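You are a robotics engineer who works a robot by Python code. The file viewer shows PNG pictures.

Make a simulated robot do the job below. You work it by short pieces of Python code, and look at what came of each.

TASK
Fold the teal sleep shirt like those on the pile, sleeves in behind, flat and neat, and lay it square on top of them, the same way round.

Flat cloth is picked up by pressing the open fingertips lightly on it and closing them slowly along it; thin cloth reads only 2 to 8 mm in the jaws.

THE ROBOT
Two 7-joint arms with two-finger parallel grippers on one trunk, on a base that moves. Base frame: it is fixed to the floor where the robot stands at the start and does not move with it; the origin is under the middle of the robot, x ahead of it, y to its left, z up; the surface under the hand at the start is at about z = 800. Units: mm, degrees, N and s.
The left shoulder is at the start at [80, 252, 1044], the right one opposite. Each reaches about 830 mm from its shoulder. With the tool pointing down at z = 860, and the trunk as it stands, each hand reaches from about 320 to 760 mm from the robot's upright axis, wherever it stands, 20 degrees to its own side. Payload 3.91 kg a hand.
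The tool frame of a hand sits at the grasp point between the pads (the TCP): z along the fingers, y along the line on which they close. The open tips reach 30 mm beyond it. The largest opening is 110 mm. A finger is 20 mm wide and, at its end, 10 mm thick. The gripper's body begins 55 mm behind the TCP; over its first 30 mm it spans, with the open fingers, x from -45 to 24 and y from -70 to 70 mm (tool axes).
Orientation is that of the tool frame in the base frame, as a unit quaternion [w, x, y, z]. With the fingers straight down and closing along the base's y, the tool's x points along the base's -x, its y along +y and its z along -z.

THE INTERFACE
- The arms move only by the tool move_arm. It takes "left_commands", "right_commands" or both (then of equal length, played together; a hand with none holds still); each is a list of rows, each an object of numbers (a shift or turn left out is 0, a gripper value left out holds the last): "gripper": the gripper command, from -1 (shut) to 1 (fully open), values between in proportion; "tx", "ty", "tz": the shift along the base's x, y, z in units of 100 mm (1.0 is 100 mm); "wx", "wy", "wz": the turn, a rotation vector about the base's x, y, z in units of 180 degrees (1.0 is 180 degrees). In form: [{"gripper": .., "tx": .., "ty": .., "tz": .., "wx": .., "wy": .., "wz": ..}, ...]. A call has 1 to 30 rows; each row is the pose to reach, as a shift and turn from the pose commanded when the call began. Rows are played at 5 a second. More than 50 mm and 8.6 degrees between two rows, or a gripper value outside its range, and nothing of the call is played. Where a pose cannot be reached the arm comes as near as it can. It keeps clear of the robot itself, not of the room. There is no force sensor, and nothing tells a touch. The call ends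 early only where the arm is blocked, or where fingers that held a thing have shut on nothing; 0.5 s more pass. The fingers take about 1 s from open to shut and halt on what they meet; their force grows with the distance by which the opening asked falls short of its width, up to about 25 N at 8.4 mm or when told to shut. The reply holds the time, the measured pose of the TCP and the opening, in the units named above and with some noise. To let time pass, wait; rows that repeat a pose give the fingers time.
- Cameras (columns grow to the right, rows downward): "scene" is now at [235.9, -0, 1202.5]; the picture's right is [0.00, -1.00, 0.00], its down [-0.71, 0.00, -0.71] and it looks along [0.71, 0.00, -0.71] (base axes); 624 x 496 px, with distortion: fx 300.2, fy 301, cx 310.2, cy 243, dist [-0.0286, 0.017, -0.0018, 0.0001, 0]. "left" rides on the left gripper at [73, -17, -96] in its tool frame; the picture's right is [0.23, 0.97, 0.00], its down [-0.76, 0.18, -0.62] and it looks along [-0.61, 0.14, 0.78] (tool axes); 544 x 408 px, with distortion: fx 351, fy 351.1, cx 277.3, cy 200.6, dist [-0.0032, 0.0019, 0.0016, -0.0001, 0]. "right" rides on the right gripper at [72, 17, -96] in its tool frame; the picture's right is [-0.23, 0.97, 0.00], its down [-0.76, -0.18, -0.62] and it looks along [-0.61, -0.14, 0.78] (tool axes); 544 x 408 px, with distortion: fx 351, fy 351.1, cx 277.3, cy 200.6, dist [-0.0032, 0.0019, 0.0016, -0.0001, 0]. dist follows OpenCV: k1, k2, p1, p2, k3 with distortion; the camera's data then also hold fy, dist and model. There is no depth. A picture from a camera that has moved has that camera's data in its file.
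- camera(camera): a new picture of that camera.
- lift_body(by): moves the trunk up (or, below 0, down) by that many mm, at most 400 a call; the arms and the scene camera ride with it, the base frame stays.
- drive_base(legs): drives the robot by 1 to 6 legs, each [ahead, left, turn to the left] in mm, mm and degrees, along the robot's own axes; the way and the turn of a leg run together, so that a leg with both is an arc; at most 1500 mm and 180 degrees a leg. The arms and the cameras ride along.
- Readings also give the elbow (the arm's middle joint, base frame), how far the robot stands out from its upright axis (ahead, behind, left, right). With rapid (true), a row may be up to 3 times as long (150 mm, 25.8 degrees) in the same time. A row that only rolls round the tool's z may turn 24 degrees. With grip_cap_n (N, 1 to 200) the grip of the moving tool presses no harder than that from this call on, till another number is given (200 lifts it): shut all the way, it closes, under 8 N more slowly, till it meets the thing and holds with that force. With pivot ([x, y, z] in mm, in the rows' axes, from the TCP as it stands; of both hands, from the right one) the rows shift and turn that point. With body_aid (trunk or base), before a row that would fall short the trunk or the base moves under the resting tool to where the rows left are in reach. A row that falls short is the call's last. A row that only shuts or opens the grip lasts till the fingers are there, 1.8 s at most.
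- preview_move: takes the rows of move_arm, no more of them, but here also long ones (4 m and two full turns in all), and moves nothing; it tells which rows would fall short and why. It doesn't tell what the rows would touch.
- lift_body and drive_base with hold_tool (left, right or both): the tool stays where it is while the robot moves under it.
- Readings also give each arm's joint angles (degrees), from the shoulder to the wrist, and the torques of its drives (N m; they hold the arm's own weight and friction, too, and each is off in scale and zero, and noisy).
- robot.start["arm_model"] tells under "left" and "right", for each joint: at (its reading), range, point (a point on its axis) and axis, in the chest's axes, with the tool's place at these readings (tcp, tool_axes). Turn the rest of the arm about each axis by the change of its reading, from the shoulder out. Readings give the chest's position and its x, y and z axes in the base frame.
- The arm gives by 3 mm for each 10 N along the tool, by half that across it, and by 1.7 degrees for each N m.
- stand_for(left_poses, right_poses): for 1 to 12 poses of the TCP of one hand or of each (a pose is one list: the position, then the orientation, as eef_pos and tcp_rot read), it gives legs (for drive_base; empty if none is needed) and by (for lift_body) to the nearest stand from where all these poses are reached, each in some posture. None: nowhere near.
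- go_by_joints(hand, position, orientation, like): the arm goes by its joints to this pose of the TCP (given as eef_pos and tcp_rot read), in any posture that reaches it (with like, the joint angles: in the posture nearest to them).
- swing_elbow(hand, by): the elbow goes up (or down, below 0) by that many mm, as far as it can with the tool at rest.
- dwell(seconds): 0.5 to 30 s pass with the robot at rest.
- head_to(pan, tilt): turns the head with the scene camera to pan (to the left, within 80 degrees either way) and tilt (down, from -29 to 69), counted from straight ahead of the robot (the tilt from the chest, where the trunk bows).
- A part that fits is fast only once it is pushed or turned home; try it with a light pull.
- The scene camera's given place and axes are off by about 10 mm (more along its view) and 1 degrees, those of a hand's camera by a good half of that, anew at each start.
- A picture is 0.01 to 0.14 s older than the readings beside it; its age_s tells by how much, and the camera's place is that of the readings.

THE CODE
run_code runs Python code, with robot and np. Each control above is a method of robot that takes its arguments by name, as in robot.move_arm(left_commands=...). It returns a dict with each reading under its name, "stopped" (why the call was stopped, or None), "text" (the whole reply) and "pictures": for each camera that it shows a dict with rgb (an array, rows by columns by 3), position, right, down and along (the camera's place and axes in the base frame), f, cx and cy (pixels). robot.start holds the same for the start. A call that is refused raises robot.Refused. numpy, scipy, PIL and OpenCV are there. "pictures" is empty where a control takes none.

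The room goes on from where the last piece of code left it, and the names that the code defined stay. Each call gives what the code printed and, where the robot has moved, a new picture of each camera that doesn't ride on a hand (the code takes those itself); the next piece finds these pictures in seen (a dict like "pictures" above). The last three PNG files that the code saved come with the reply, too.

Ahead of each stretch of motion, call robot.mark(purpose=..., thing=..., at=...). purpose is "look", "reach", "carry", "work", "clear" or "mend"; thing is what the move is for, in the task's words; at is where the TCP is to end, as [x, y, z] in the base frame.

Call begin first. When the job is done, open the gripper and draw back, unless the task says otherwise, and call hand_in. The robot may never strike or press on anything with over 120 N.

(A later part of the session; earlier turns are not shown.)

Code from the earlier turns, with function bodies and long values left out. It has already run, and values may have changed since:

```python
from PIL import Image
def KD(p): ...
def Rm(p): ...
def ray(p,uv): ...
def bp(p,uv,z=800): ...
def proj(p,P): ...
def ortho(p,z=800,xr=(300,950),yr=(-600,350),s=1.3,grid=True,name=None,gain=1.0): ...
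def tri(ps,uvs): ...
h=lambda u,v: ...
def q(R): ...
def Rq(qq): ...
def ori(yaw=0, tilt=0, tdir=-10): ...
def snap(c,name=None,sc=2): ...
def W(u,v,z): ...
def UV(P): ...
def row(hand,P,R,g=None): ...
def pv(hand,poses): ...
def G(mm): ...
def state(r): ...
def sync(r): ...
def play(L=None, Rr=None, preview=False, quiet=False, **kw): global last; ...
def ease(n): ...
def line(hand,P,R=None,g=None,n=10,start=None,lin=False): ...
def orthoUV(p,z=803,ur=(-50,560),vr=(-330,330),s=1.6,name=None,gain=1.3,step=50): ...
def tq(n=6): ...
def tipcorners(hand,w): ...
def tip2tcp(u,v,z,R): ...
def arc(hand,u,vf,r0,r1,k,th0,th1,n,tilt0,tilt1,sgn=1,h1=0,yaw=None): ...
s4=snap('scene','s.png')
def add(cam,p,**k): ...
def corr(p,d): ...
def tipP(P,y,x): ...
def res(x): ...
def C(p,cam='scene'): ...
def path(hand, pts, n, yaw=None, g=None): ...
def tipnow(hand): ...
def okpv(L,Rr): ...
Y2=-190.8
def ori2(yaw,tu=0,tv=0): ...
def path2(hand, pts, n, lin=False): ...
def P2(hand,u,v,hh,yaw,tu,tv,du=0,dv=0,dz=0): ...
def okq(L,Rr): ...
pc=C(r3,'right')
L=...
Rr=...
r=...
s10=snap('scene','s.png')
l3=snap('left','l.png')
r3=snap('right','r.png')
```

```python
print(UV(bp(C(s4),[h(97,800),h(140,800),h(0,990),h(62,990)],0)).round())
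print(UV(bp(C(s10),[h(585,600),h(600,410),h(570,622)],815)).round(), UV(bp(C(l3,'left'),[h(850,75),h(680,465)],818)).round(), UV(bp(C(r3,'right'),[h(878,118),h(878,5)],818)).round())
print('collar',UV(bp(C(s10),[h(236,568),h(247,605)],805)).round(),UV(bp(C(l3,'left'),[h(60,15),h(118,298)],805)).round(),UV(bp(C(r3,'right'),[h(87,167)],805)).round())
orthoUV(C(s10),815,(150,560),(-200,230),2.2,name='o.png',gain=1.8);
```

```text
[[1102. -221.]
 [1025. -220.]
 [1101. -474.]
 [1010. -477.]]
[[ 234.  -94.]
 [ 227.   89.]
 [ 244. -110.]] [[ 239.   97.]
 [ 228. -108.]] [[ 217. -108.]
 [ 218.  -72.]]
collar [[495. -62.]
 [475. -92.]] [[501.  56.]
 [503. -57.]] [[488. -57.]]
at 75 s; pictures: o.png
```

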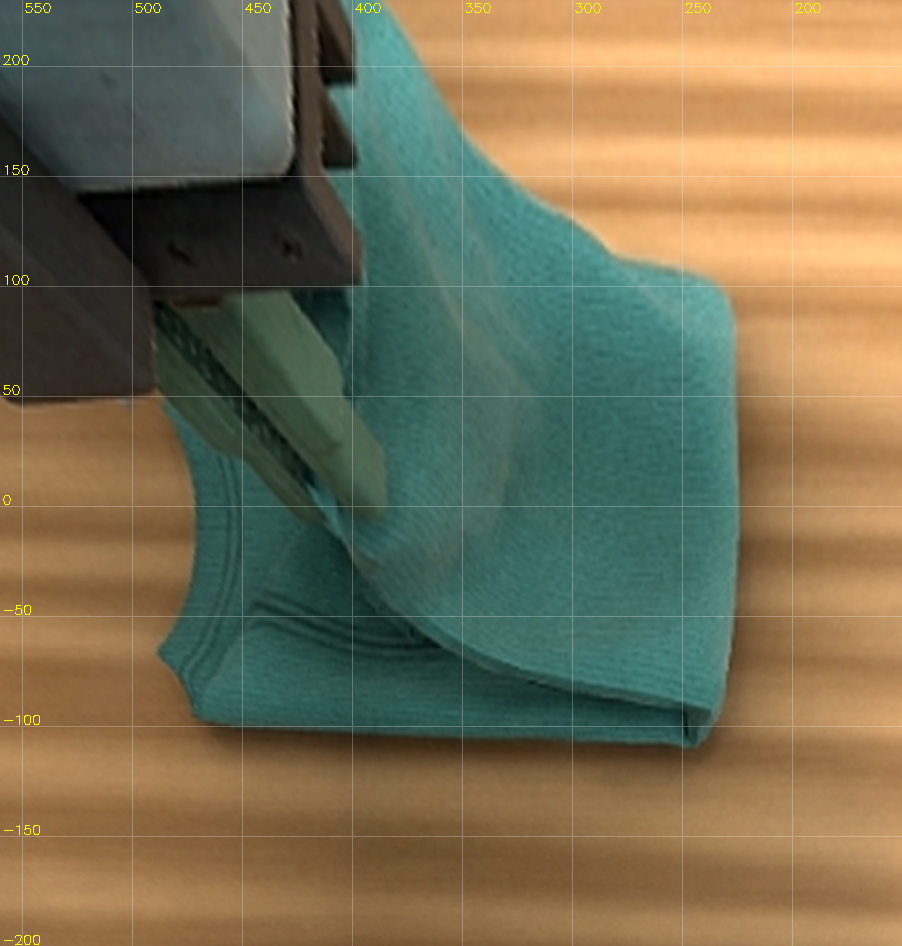

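```python
r=robot.drive_base(legs=[[0,200,0]],hold_tool='both'); last=r; state(r); print(UV(r['robot x, y, heading'][:2])); sync(r)
L=path2('left',[(350,71,140,Y2,-5,-3),(392,71,102,Y2,-15,-3),(432,71,63,Y2,-25,-3),(457,71,27,Y2,-32,-3)],10)
Rr=path2('right',[(334,-87,136,Y2,-5,3),(377,-87,99,Y2,-15,3),(417,-87,61,Y2,-25,3),(442,-87,26,Y2,-32,3)],10)
if not r['stopped'] and okpv(L,Rr):
    r=play(L,Rr)
s10=snap('scene','s.png'); l3=snap('left','l.png'); r3=snap('right','r.png')
```

```text
left [748.9, 80.7, 971.2] uv [351.5  72.3] err [-0.5 -1.1  0.1] w 6.1 q [134.8, -7.2, -88.5, 45.5, 103.4, -95.9, -126.0] tq [29.04, 3.07, 8.1, 0.57, 0.19, 0.0, 0.11] elb [601.9, 355.0, 1112.9]
right [587.7, 95.5, 970.3] uv [335.8 -88.8] err [-0.4 -0.7  0.2] w 5.5 q [137.0, 24.9, -85.1, 111.9, -77.6, 99.9, 87.9] tq [17.75, 0.09, 7.84, -2.29, -0.13, 0.14, 0.06] elb [485.9, -179.0, 1123.9]
t 79.2 stopped None base [177.0, 251.0, -10.6] chest [238.6, 240.0, 1056.9] | head pan, tilt: [-0.1, 51.9]
[ 411.59732802 -521.36037399]
every row is in reach
left [771.8, 200.4, 853.8] uv [473.3  72.4] err [-0.1  0.5  0.1] w 6.1 q [113.9, 27.4, -80.7, 78.8, 104.5, -70.8, -133.9] tq [28.28, 1.18, 11.67, 1.59, 0.43, 0.22, 0.03] elb [626.0, 551.9, 1000.8]
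right [611.2, 215.5, 855.6] uv [458.1 -88.2] err [ 0.4  0.1 -0.1] w 5.2 q [132.0, -12.1, -104.5, 80.8, -81.4, 107.4, 89.6] tq [17.49, 1.58, 7.37, -1.27, -0.12, 0.43, 0.12] elb [537.0, 26.9, 1088.1]
t 81.6 stopped None base [177.0, 251.1, -10.6] chest [238.6, 240.0, 1057.2] | head pan, tilt: [-0.1, 51.9]
at 82 s; pictures: scene, s.png, l.png, r.png
```

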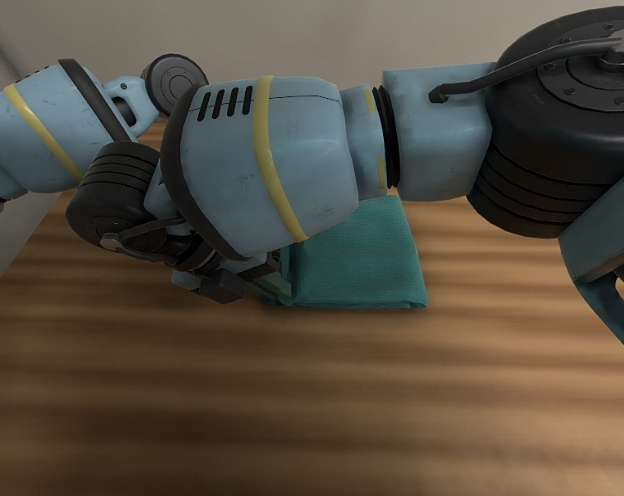

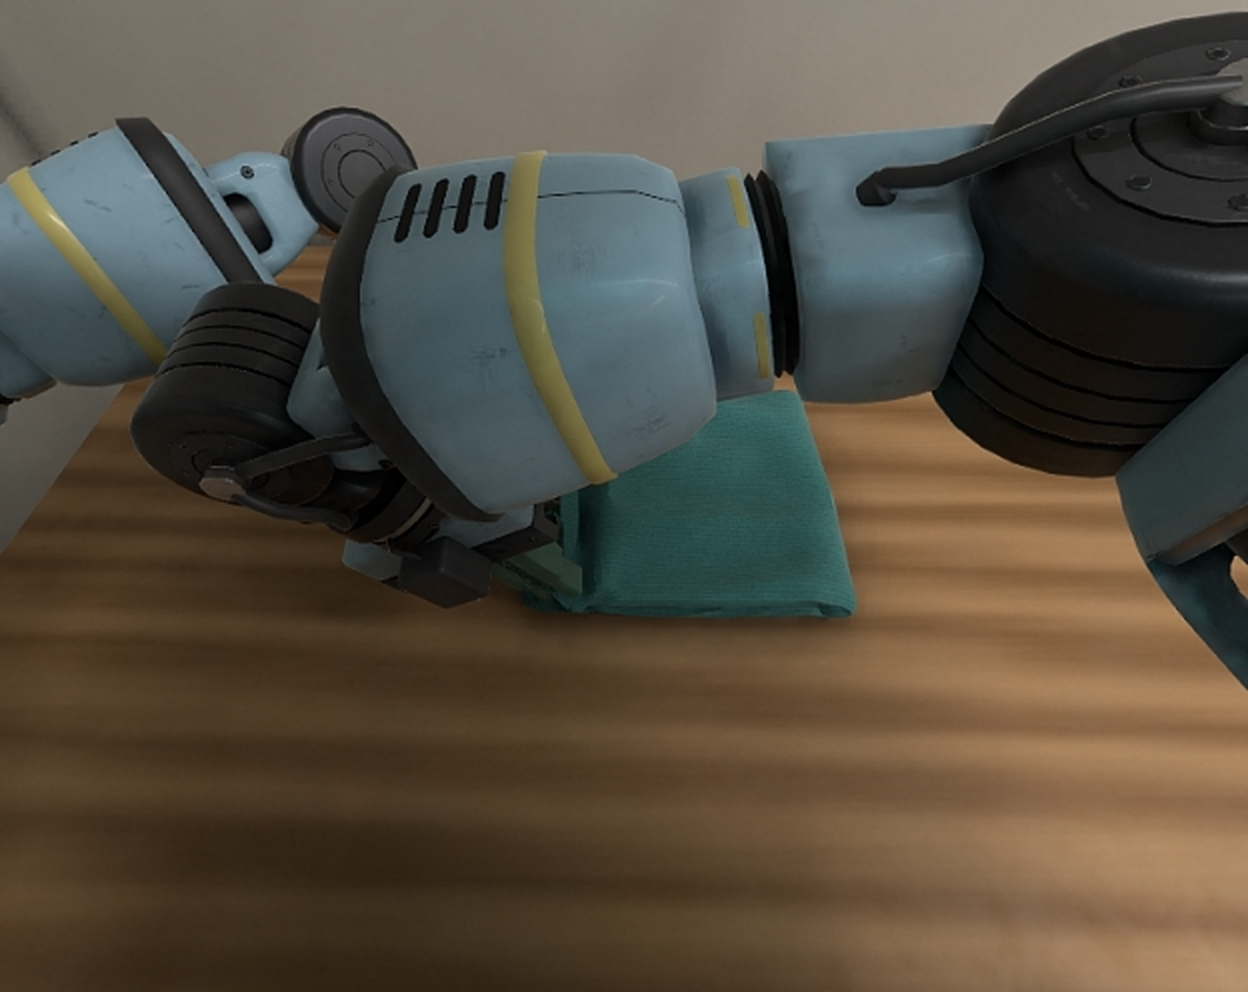

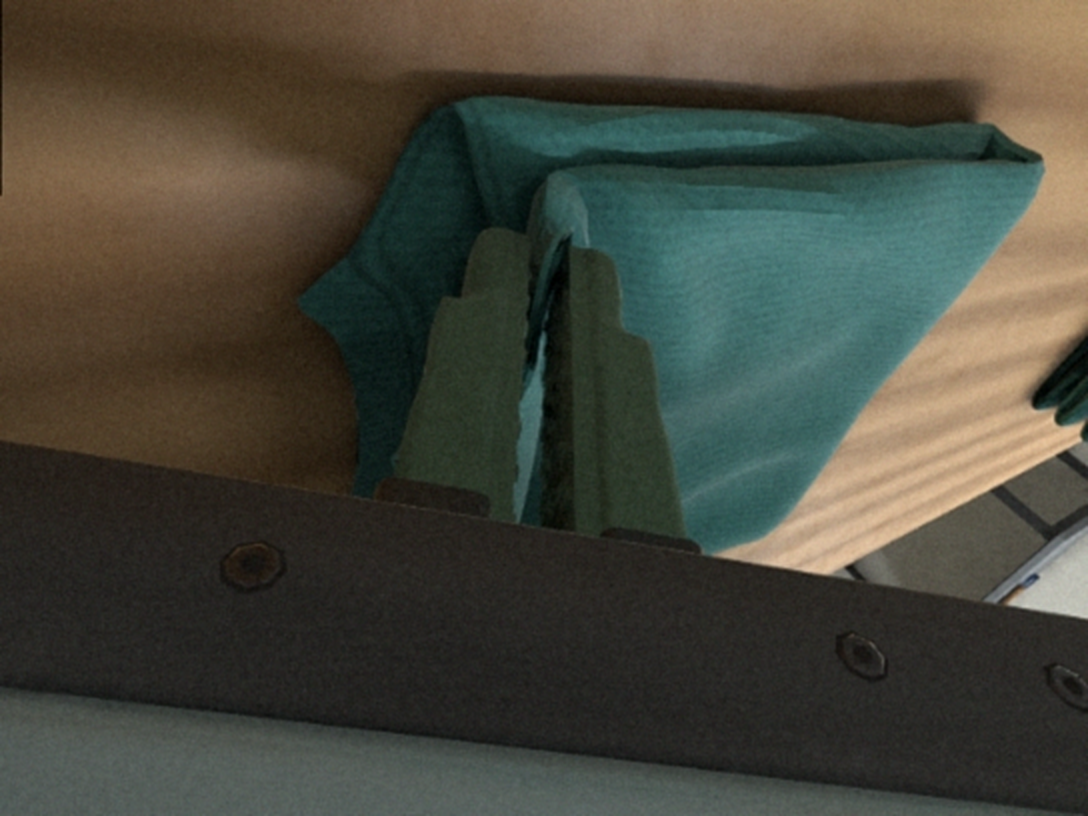

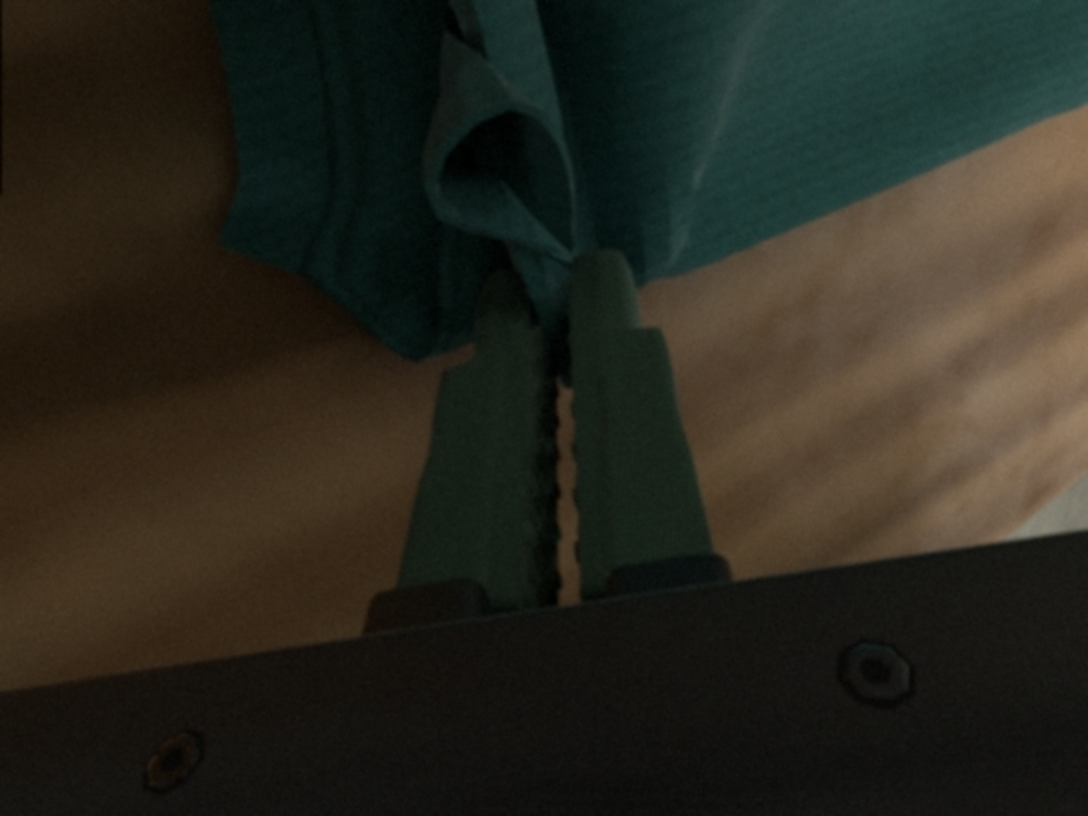

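```python
print('fold',UV(bp(C(s10),[h(856,605),h(835,500),h(802,398)],815)).round(), UV(bp(C(l3,'left'),[h(1043,160),h(990,125)],[820,805][0])).round(),UV(bp(C(l3,'left'),[h(990,125)],806)).round())
print('collar',UV(bp(C(l3,'left'),[h(299,303),h(355,400),h(455,103)],805)).round(),UV(bp(C(r3,'right'),[h(219,240),h(237,170),h(420,360)],805)).round())
orthoUV(C(s10),815,(150,560),(-200,230),2.2,name='o.png',gain=1.8);
```

```text
fold [[245. -99.]
 [240.  -9.]
 [244. 104.]] [[242.  89.]
 [294. 101.]] [[264.  95.]]
collar [[500.  56.]
 [487.  24.]
 [470.  99.]] [[493. -56.]
 [485. -46.]
 [468. -96.]]
at 82 s; pictures: o.png
```

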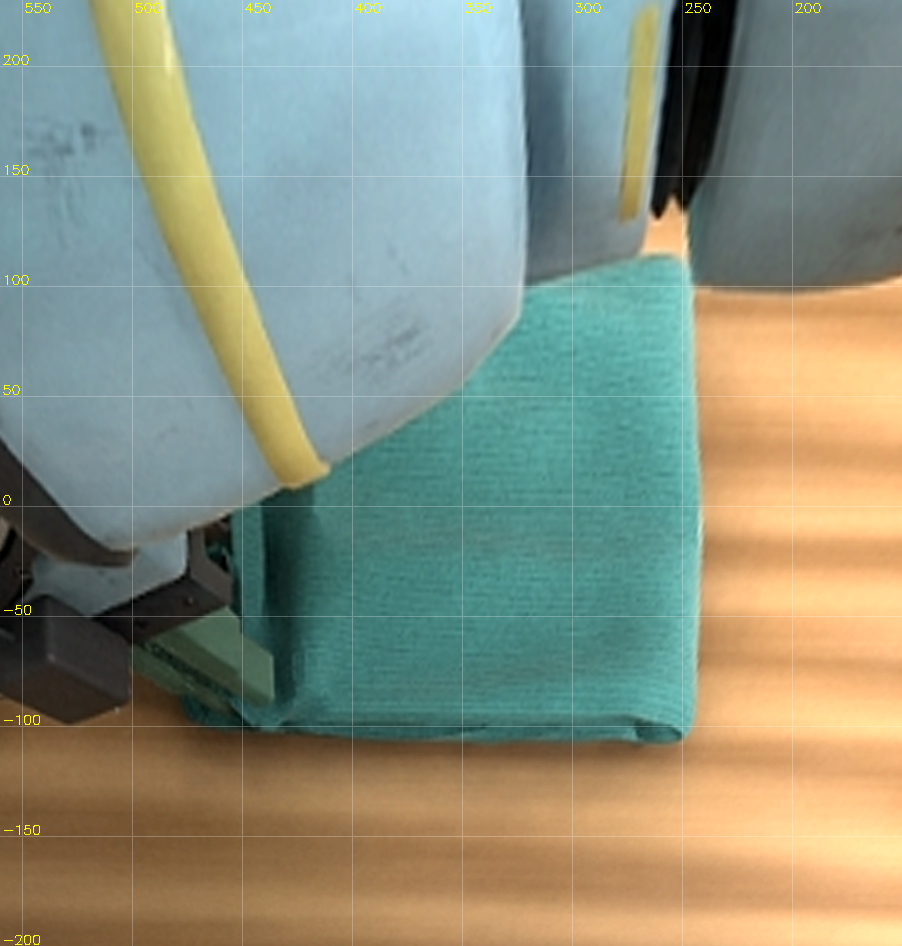

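```python
L=path2('left',[(457,71,27,Y2,-32,-3,0),(462,71,25,Y2,-32,-3,0),(467,71,27,Y2,-31,-3,22),(490,71,27,Y2,-23,-3,25),(510,71,40,Y2,-12,-3,30),(508,72,75,Y2,0,-3,40)],14)
Rr=path2('right',[(442,-87,26,Y2,-32,3,0),(447,-87,24,Y2,-32,3,0),(452,-87,26,Y2,-31,3,22),(478,-87,25,Y2,-23,3,25),(500,-87,38,Y2,-12,3,30),(500,-87,73,Y2,0,3,40)],14)
if okpv(L,Rr):
    robot.mark(purpose='clear',thing='hem of the teal sleep shirt',at=W(508,73,906).tolist())
    r=play(L,Rr)
    s10=snap('scene','s.png'); l3=snap('left','l.png'); r3=snap('right','r.png')
```

```text
every row is in reach
left [779.5, 234.2, 906.4] uv [508.   73.6] err [ 0.  -0.   0.1] w 40.3 q [128.7, 18.2, -90.4, 72.5, 97.4, -94.6, -125.3] tq [29.1, 0.55, 10.95, 1.04, 0.16, 0.0, 0.01] elb [633.9, 497.9, 1079.0]
right [618.5, 256.2, 907.8] uv [499.4 -88.7] err [-0.2 -0.5  0.5] w 40.9 q [129.8, 0.0, -88.3, 93.0, -86.4, 91.4, 93.2] tq [17.93, 0.59, 8.36, -1.09, -0.08, 0.06, 0.03] elb [538.2, -43.1, 1086.9]
t 85.3 stopped None base [177.0, 251.1, -10.6] chest [238.5, 240.1, 1058.2] | head pan, tilt: [-0.1, 51.9]
at 85 s; pictures: scene, s.png, l.png, r.png
```

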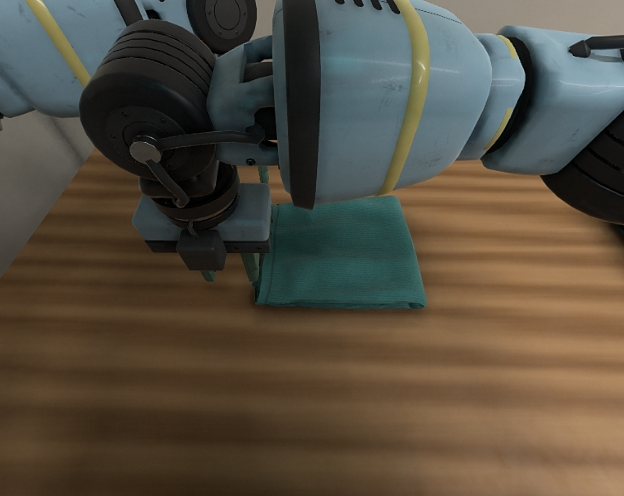

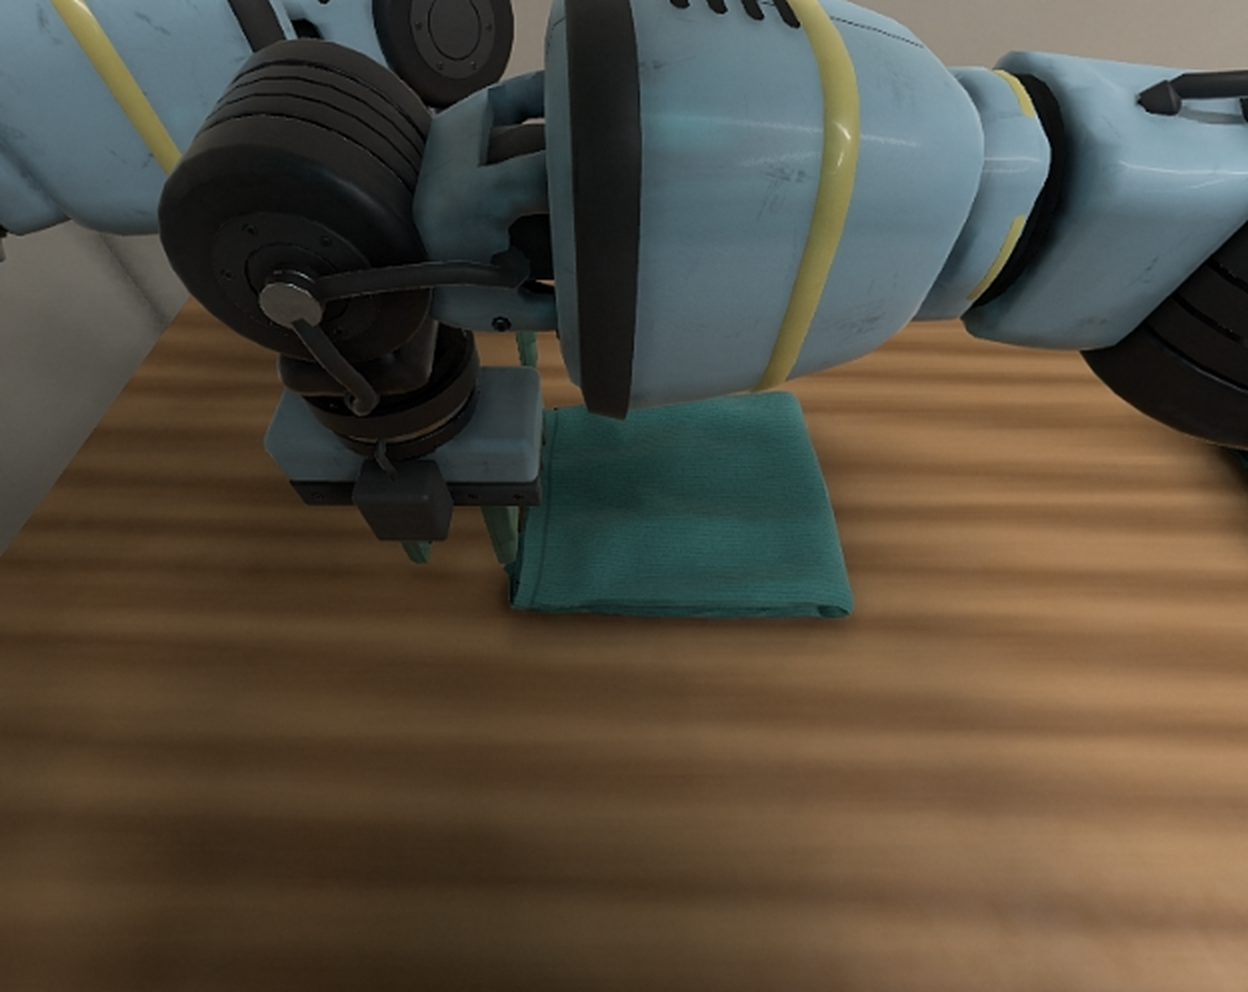

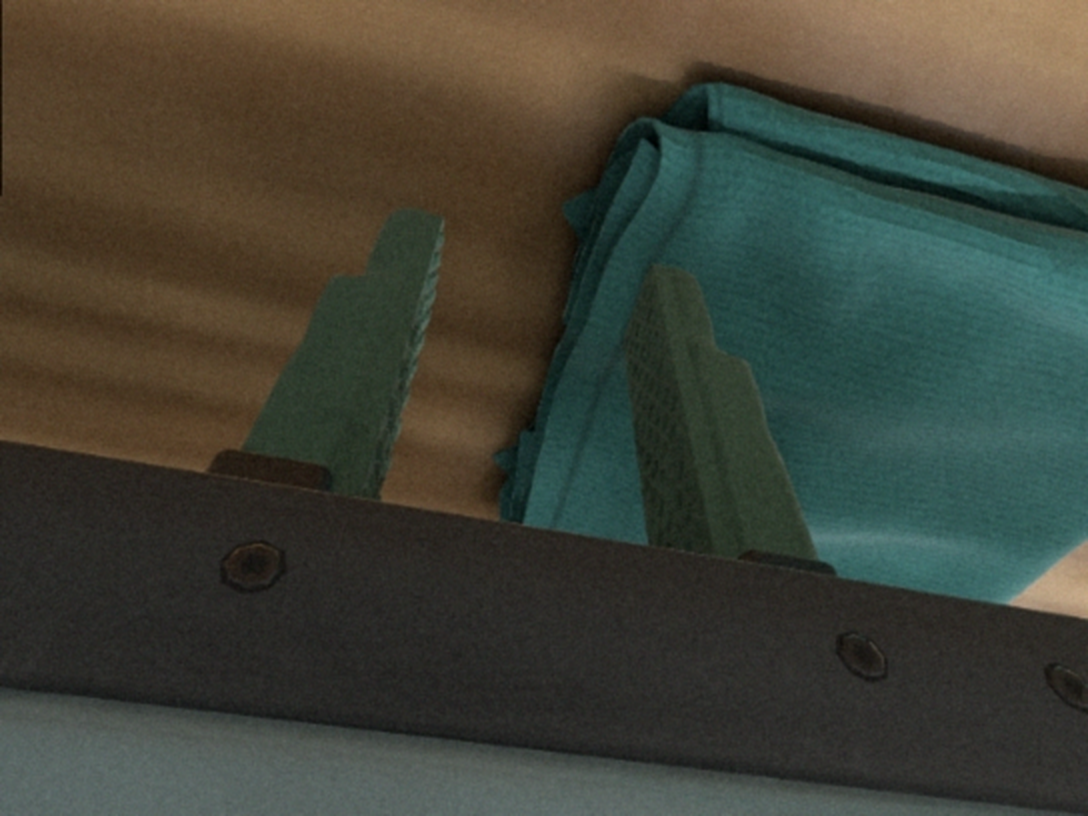

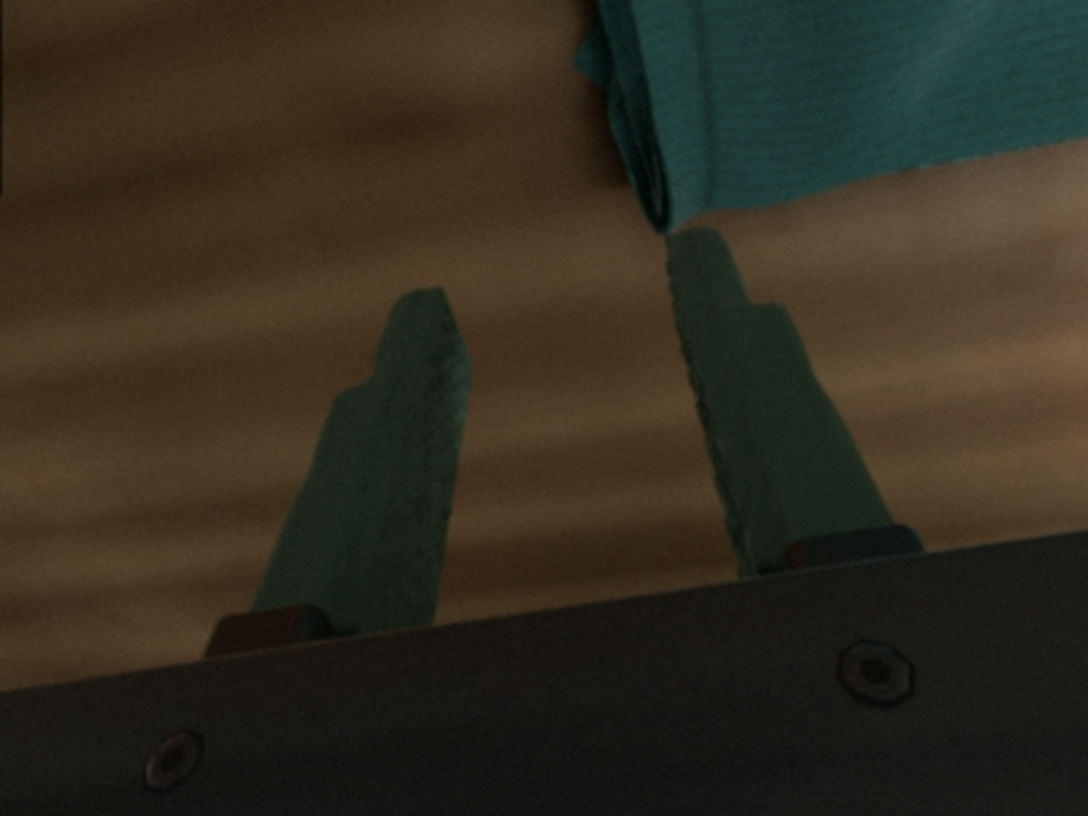

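```python
robot.mark(purpose='reach',thing='fold edge of the folded teal sleep shirt',at=W(250,78,836).tolist())
r=robot.drive_base(legs=[[0,-180,0]]); sync(r); last=r; print(UV(r['robot x, y, heading'][:2]),r['robot x, y, heading'])
a,b=tipnow('left'),tipnow('right'); print(a,b)
s11=snap('scene','s.png'); l3=snap('left','l.png'); r3=snap('right','r.png')
```

```text
[ 229.49576003 -519.09786758] [145.1, 71.7, -10.6]
(np.float64(326.3157768964697), np.float64(72.3747144725822), np.float64(75.24731420817261), np.float64(-3.217322313226889)) (np.float64(318.01143743323746), np.float64(-86.81487500487327), np.float64(73.24374966867686), np.float64(3.081254558521859))
at 87 s; pictures: scene, s.png, l.png, r.png
```

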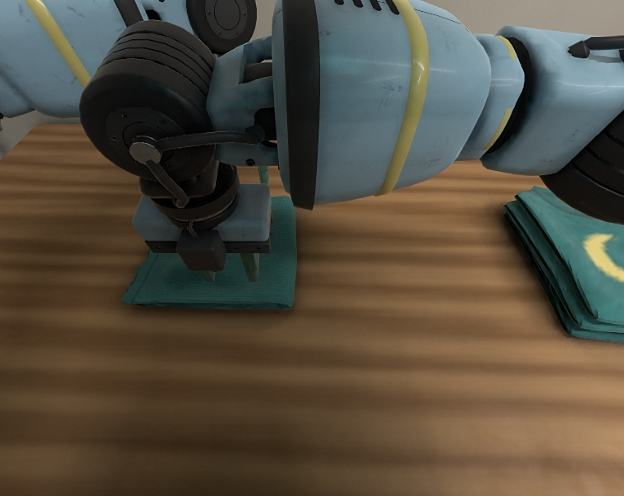

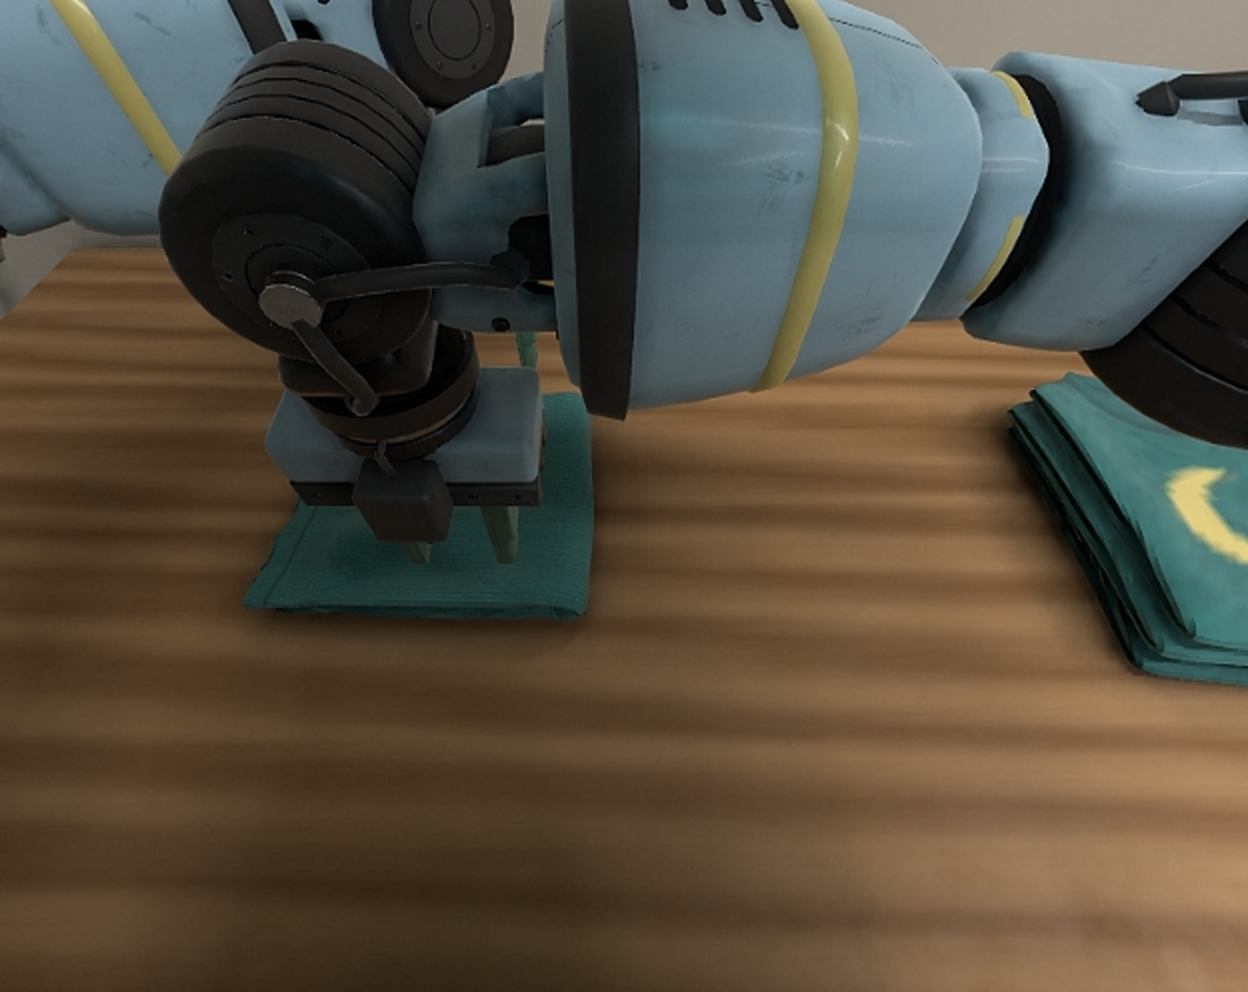

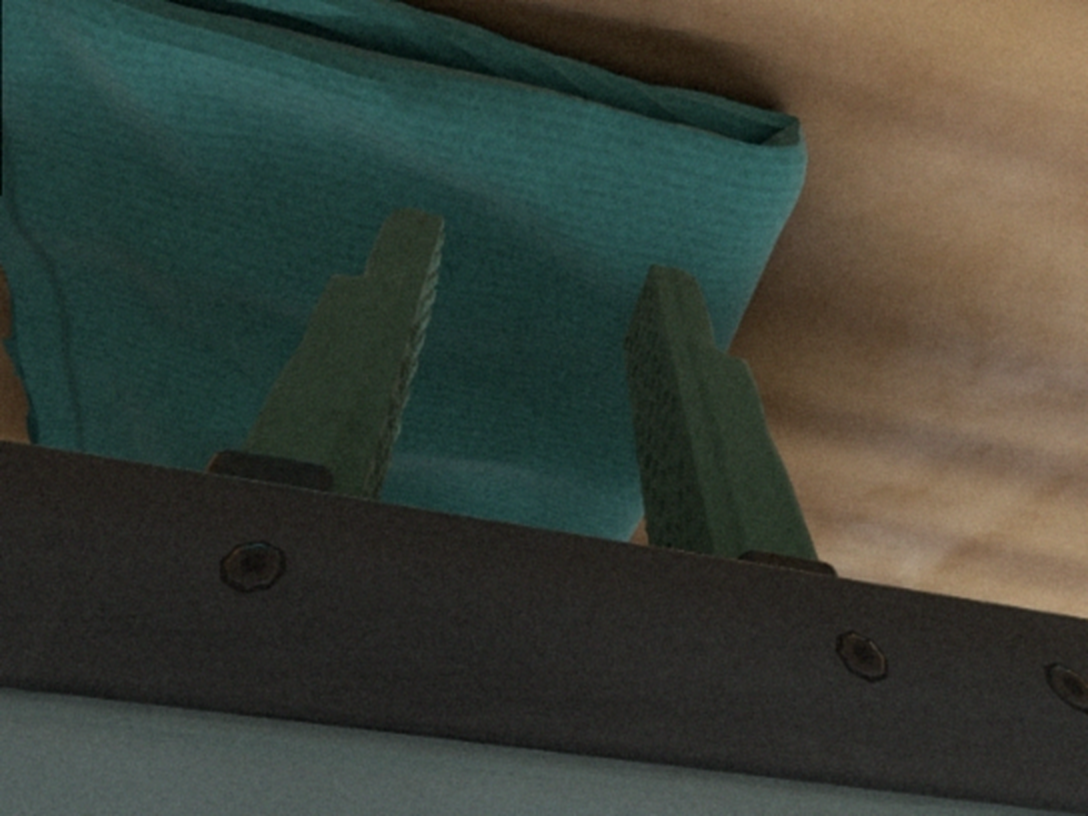

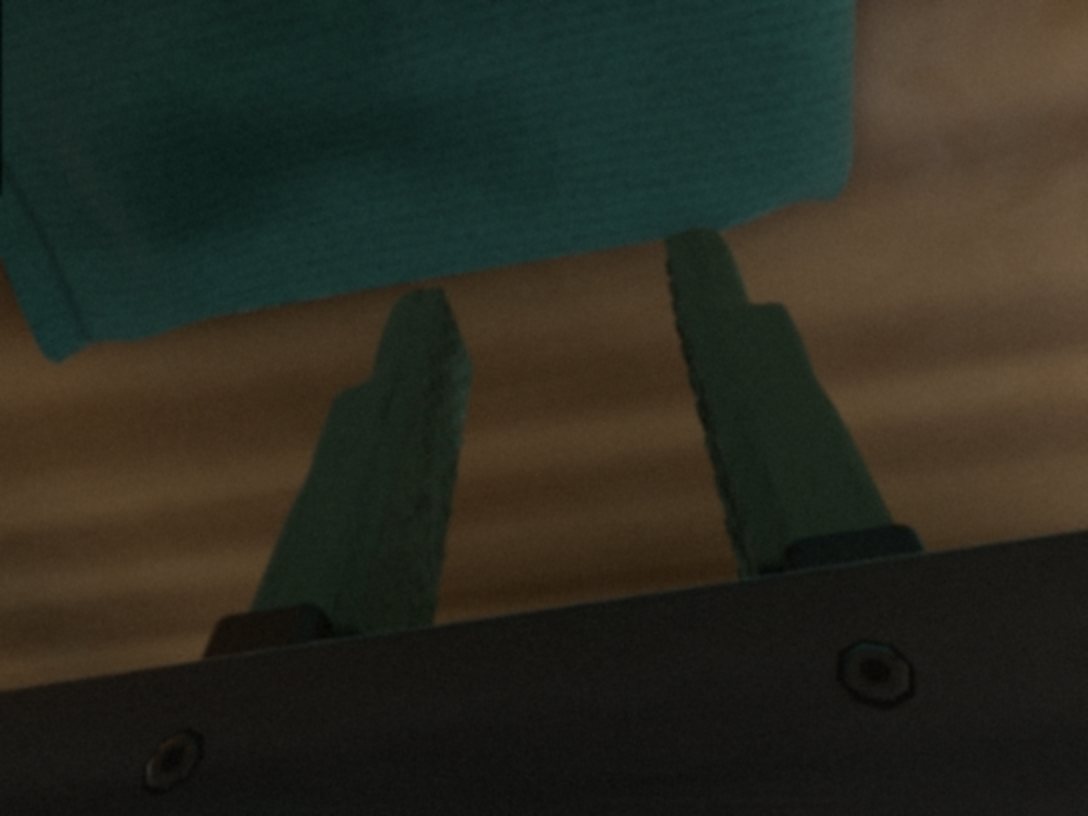

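```python
print('L',UV(bp(C(l3,'left'),[h(806,150),h(800,122),h(780,240),h(735,340)],816)).round(),'R',UV(bp(C(r3,'right'),[h(845,190),h(853,100),h(856,10),h(780,207)],816)).round())
print('S',UV(bp(C(s11),[h(586,608),h(594,520),h(590,420)],815)).round())
l5,r5=l3,r3
```

```text
L [[259.  92.]
 [264.  99.]
 [254.  66.]
 [252.  28.]] R [[ 245. -101.]
 [ 243.  -78.]
 [ 242.  -58.]
 [ 262. -102.]]
S [[251. -99.]
 [246. -26.]
 [252.  79.]]
at 87 s; pictures: none, as the robot has not moved
```

```python
L=path2('left',[(a[0],a[1],a[2],Y2,0,-3,40),(280,75,52,Y2,8,-3,52),(266,75,30,Y2,12,-3,52),(266,75,7,Y2,12,-3,52)],10)
Rr=path2('right',[(b[0],b[1],b[2],Y2,0,3,40),(270,-84,52,Y2,8,3,52),(255,-84,30,Y2,12,3,52),(255,-84,7,Y2,12,3,52)],10)
if okpv(L,Rr):
    r=play(L,Rr)
    l3=snap('left','l.png'); r3=snap('right','r.png')
```

```text
every row is in reach
left [735.5, -8.4, 837.9] uv [261.4  75.9] err [-0.4  1.8  0.3] w 51.3 q [124.5, 0.8, -97.9, 57.3, 91.3, -95.7, -123.6] tq [28.77, 1.57, 9.12, 0.88, 0.02, -0.17, 0.06] elb [591.1, 221.1, 1051.8]
right [574.8, 10.9, 840.8] uv [250.3 -85.6] err [0.2 1.5 0.2] w 51.0 q [119.6, 18.4, -90.1, 109.9, -96.8, 78.4, 92.4] tq [17.92, -0.36, 8.21, 0.21, -0.1, -0.18, 0.04] elb [479.0, -322.9, 1027.9]
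t 89.8 stopped None base [140.9, 74.1, -10.7] chest [204.4, 63.2, 1059.0] | head pan, tilt: [-0.1, 51.9]
at 90 s; pictures: scene, l.png, r.png
```

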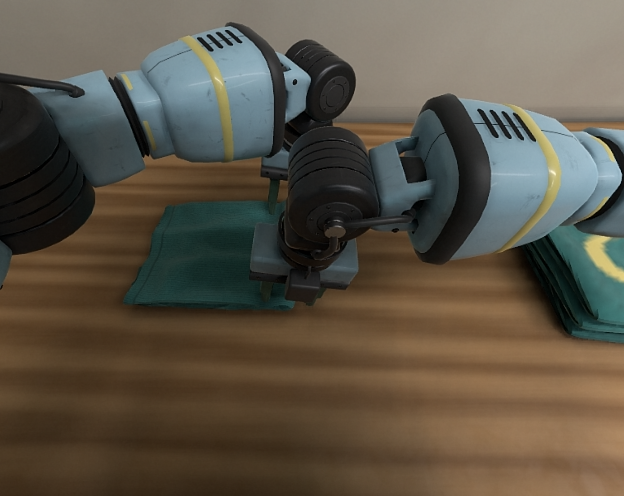

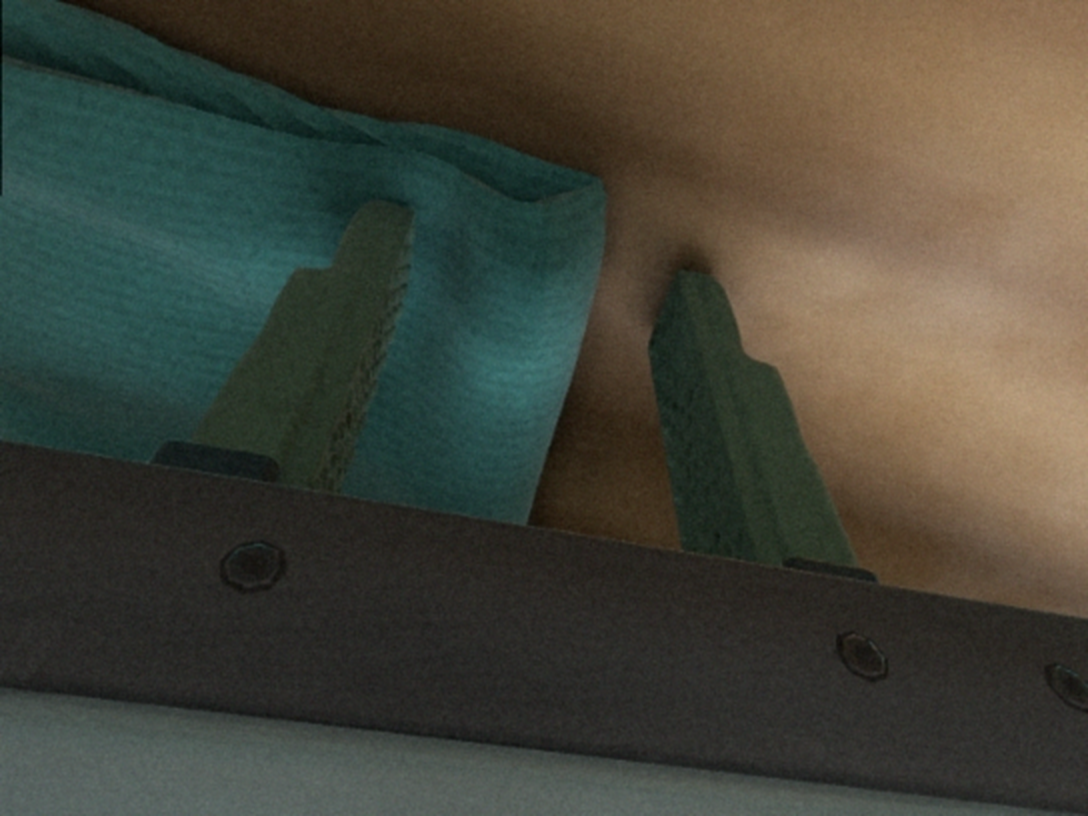

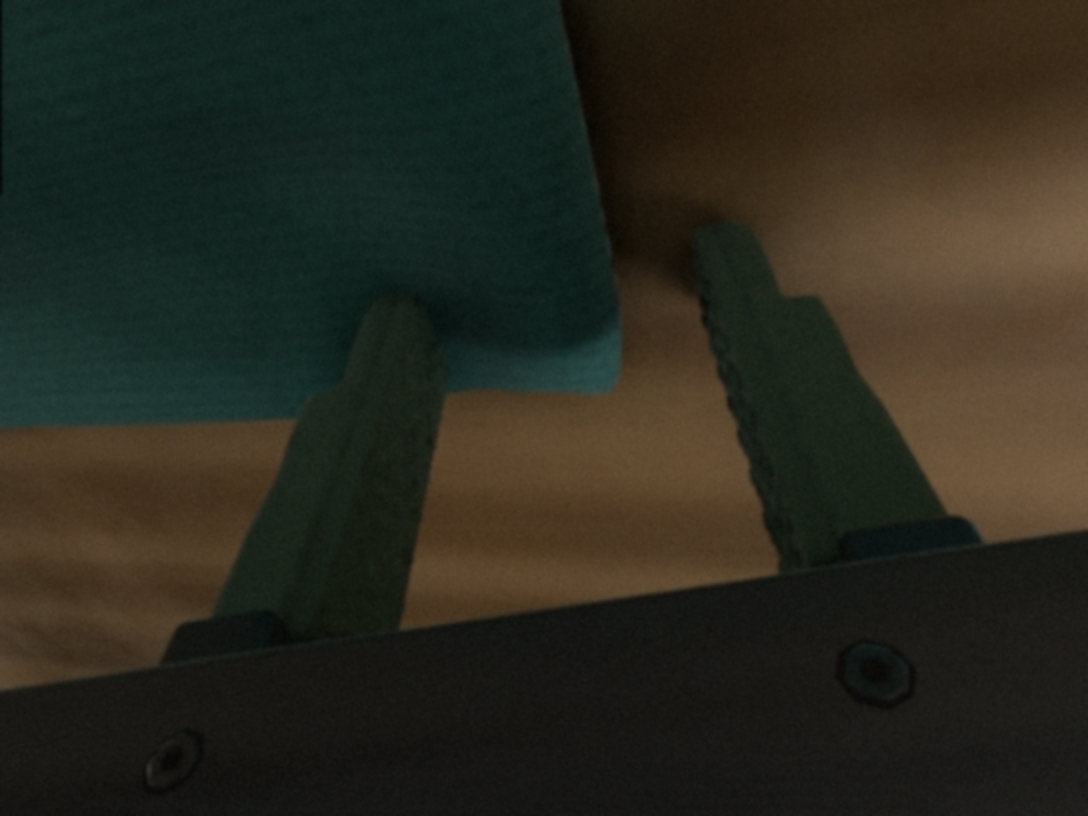

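```python
r=play([P2('left',266,75,3.5,Y2,12,-3)],[P2('right',254,-84,3.5,Y2,12,3)])
```

```text
left [735.5, -8.5, 836.1] uv [261.3  75.9] err [-0.4  1.7  2. ] w 51.0 q [124.2, 0.7, -97.8, 57.1, 91.2, -95.6, -123.9] tq [26.38, 1.26, 7.89, -0.16, -0.26, 0.16, 0.18] elb [590.9, 221.0, 1050.1]
right [574.0, 9.9, 837.9] uv [249.2 -86.2] err [-0.4  1.5  0.8] w 50.8 q [119.3, 18.7, -90.3, 110.0, -97.2, 78.2, 92.2] tq [17.38, 0.72, 7.61, -0.35, -0.26, 0.12, -0.03] elb [478.1, -325.0, 1026.2]
t 90.9 stopped None base [140.9, 74.2, -10.7] chest [203.9, 63.5, 1059.0] | head pan, tilt: [-0.1, 51.9]
at 91 s; pictures: scene
```

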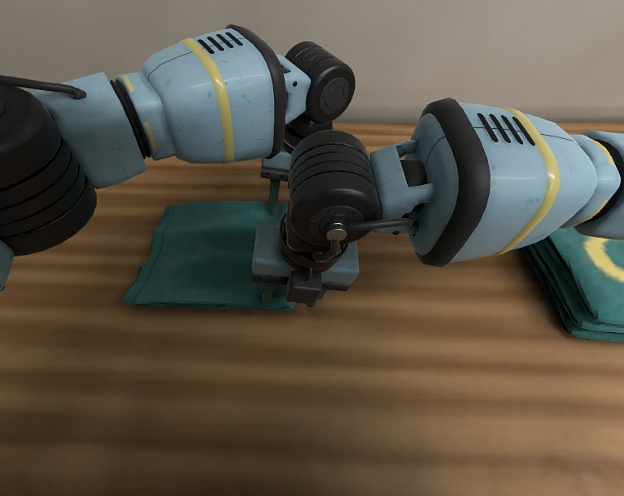

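```python
L=path2('left',[(266,75,3.8,Y2,12,-3,51),(286,75,3.0,Y2,20,-3,10)],7,lin=True)
Rr=path2('right',[(254,-84,2.8,Y2,12,3,51),(274,-84,2.2,Y2,20,3,10)],7,lin=True)
L+=[L[-1][:2]+(-1,)]*2; Rr+=[Rr[-1][:2]+(-1,)]*2
if okpv(L,Rr):
    r=play(L,Rr)
    l3=snap('left','l.png'); r3=snap('right','r.png')
```

```text
every row is in reach
left [738.2, 6.7, 835.3] uv [276.8  75.7] err [-0.7  1.2  2.8] w 9.6 q [124.8, -1.4, -100.9, 55.1, 88.8, -100.2, -123.7] tq [25.2, 1.45, 7.14, 0.18, -0.13, 0.01, 0.07] elb [587.0, 209.0, 1051.9]
right [577.9, 24.5, 836.8] uv [264.2 -85.1] err [0.5 0.4 2.1] w 7.2 q [115.9, 20.6, -88.3, 111.3, -100.2, 71.6, 91.6] tq [15.69, -0.11, 6.34, 1.1, 0.25, 0.11, 0.04] elb [472.0, -335.1, 1008.9]
t 93.5 stopped None base [140.9, 74.2, -10.7] chest [203.9, 63.3, 1059.0] | head pan, tilt: [-0.1, 51.9]
at 93 s; pictures: scene, l.png, r.png
```

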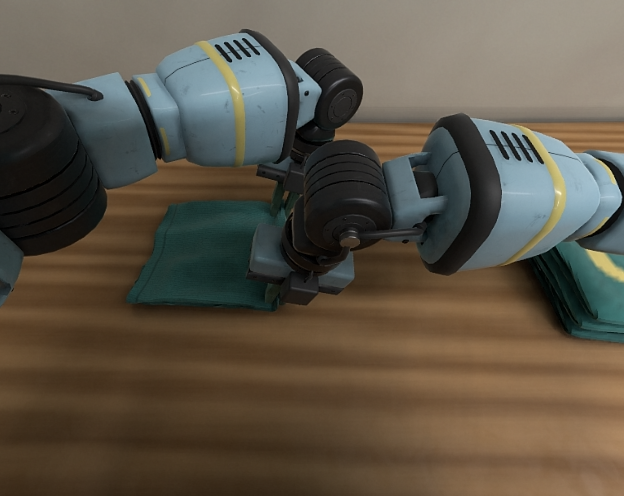

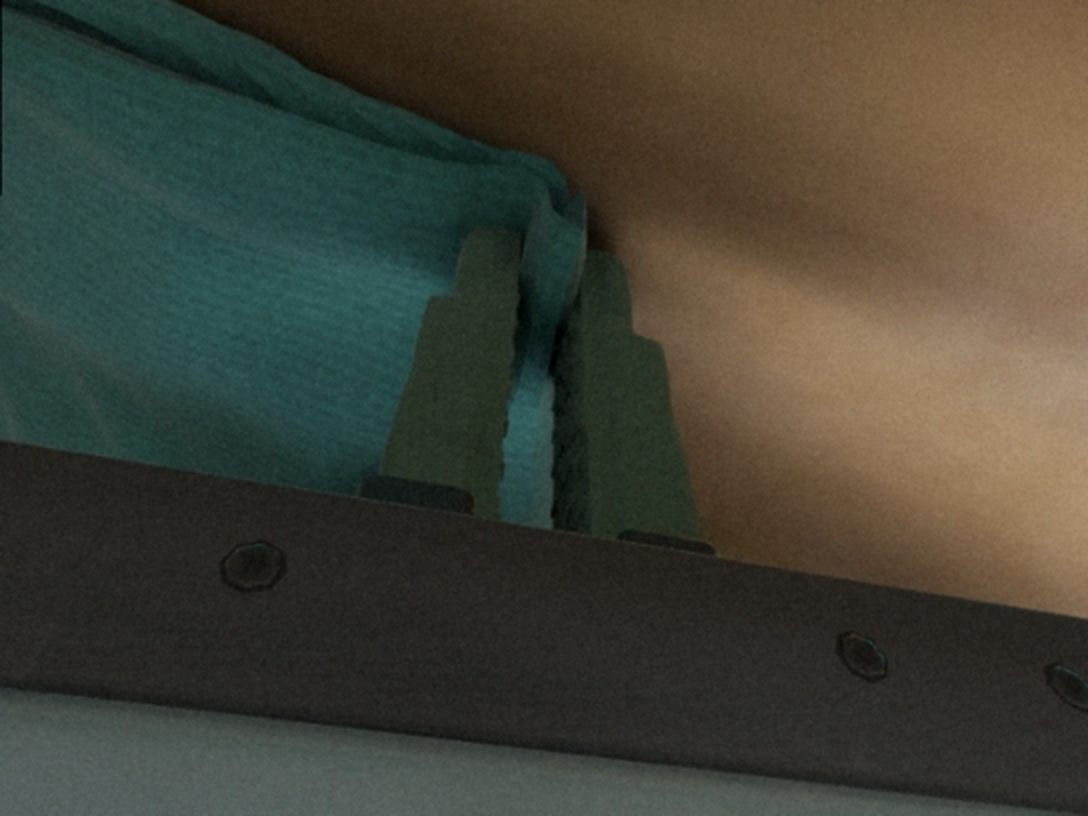

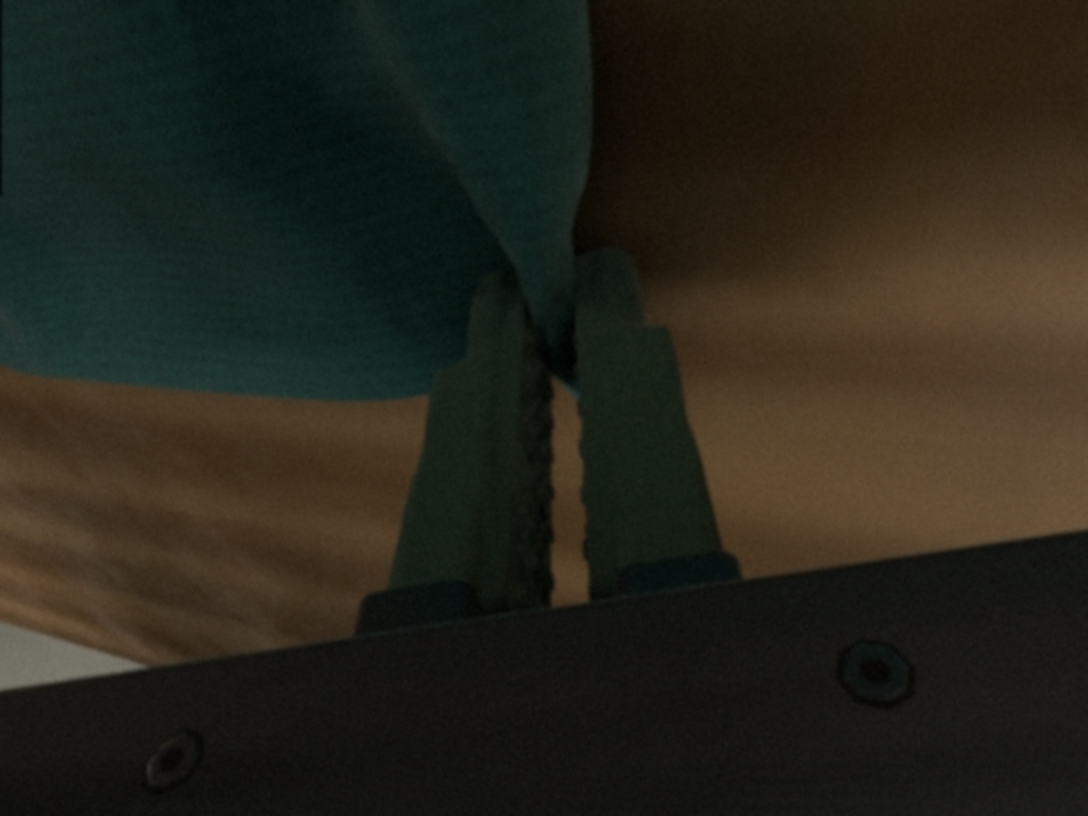

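```python
robot.mark(purpose='carry',thing='folded teal sleep shirt onto the pile',at=W(-133,-145,905).tolist())
L=path2('left',[(286,75,3.0,Y2,20,-3),(298,75,42,Y2,13,-3),(325,75,88,Y2,5,-3),(355,75,130,Y2,0,-3)],11)
Rr=path2('right',[(274,-84,2.2,Y2,20,3),(286,-84,42,Y2,13,3),(314,-84,88,Y2,5,3),(345,-84,130,Y2,0,3)],11)
if okpv(L,Rr):
    r=play(L,Rr)
    s12=snap('scene','s.png');l3=snap('left','l.png'); r3=snap('right','r.png')
```

```text
every row is in reach
left [753.3, 84.3, 961.5] uv [355.8  76. ] err [-0.4  0.9  0.2] w 8.4 q [134.0, 20.9, -89.2, 72.1, 100.4, -99.3, -128.0] tq [28.22, 1.35, 11.05, -0.04, 0.01, 0.04, 0.11] elb [595.1, 337.8, 1107.0]
right [592.8, 104.8, 963.9] uv [345.9 -85.5] err [ 0.2  0.9 -0.4] w 6.7 q [135.0, -5.3, -84.1, 84.1, -81.6, 96.1, 90.3] tq [17.82, 2.24, 8.07, -1.1, -0.06, -0.04, 0.03] elb [501.0, -188.0, 1115.9]
t 96.2 stopped None base [140.9, 74.1, -10.7] chest [204.9, 63.1, 1057.0] | head pan, tilt: [-0.1, 51.9]
at 96 s; pictures: scene, s.png, l.png, r.png
```

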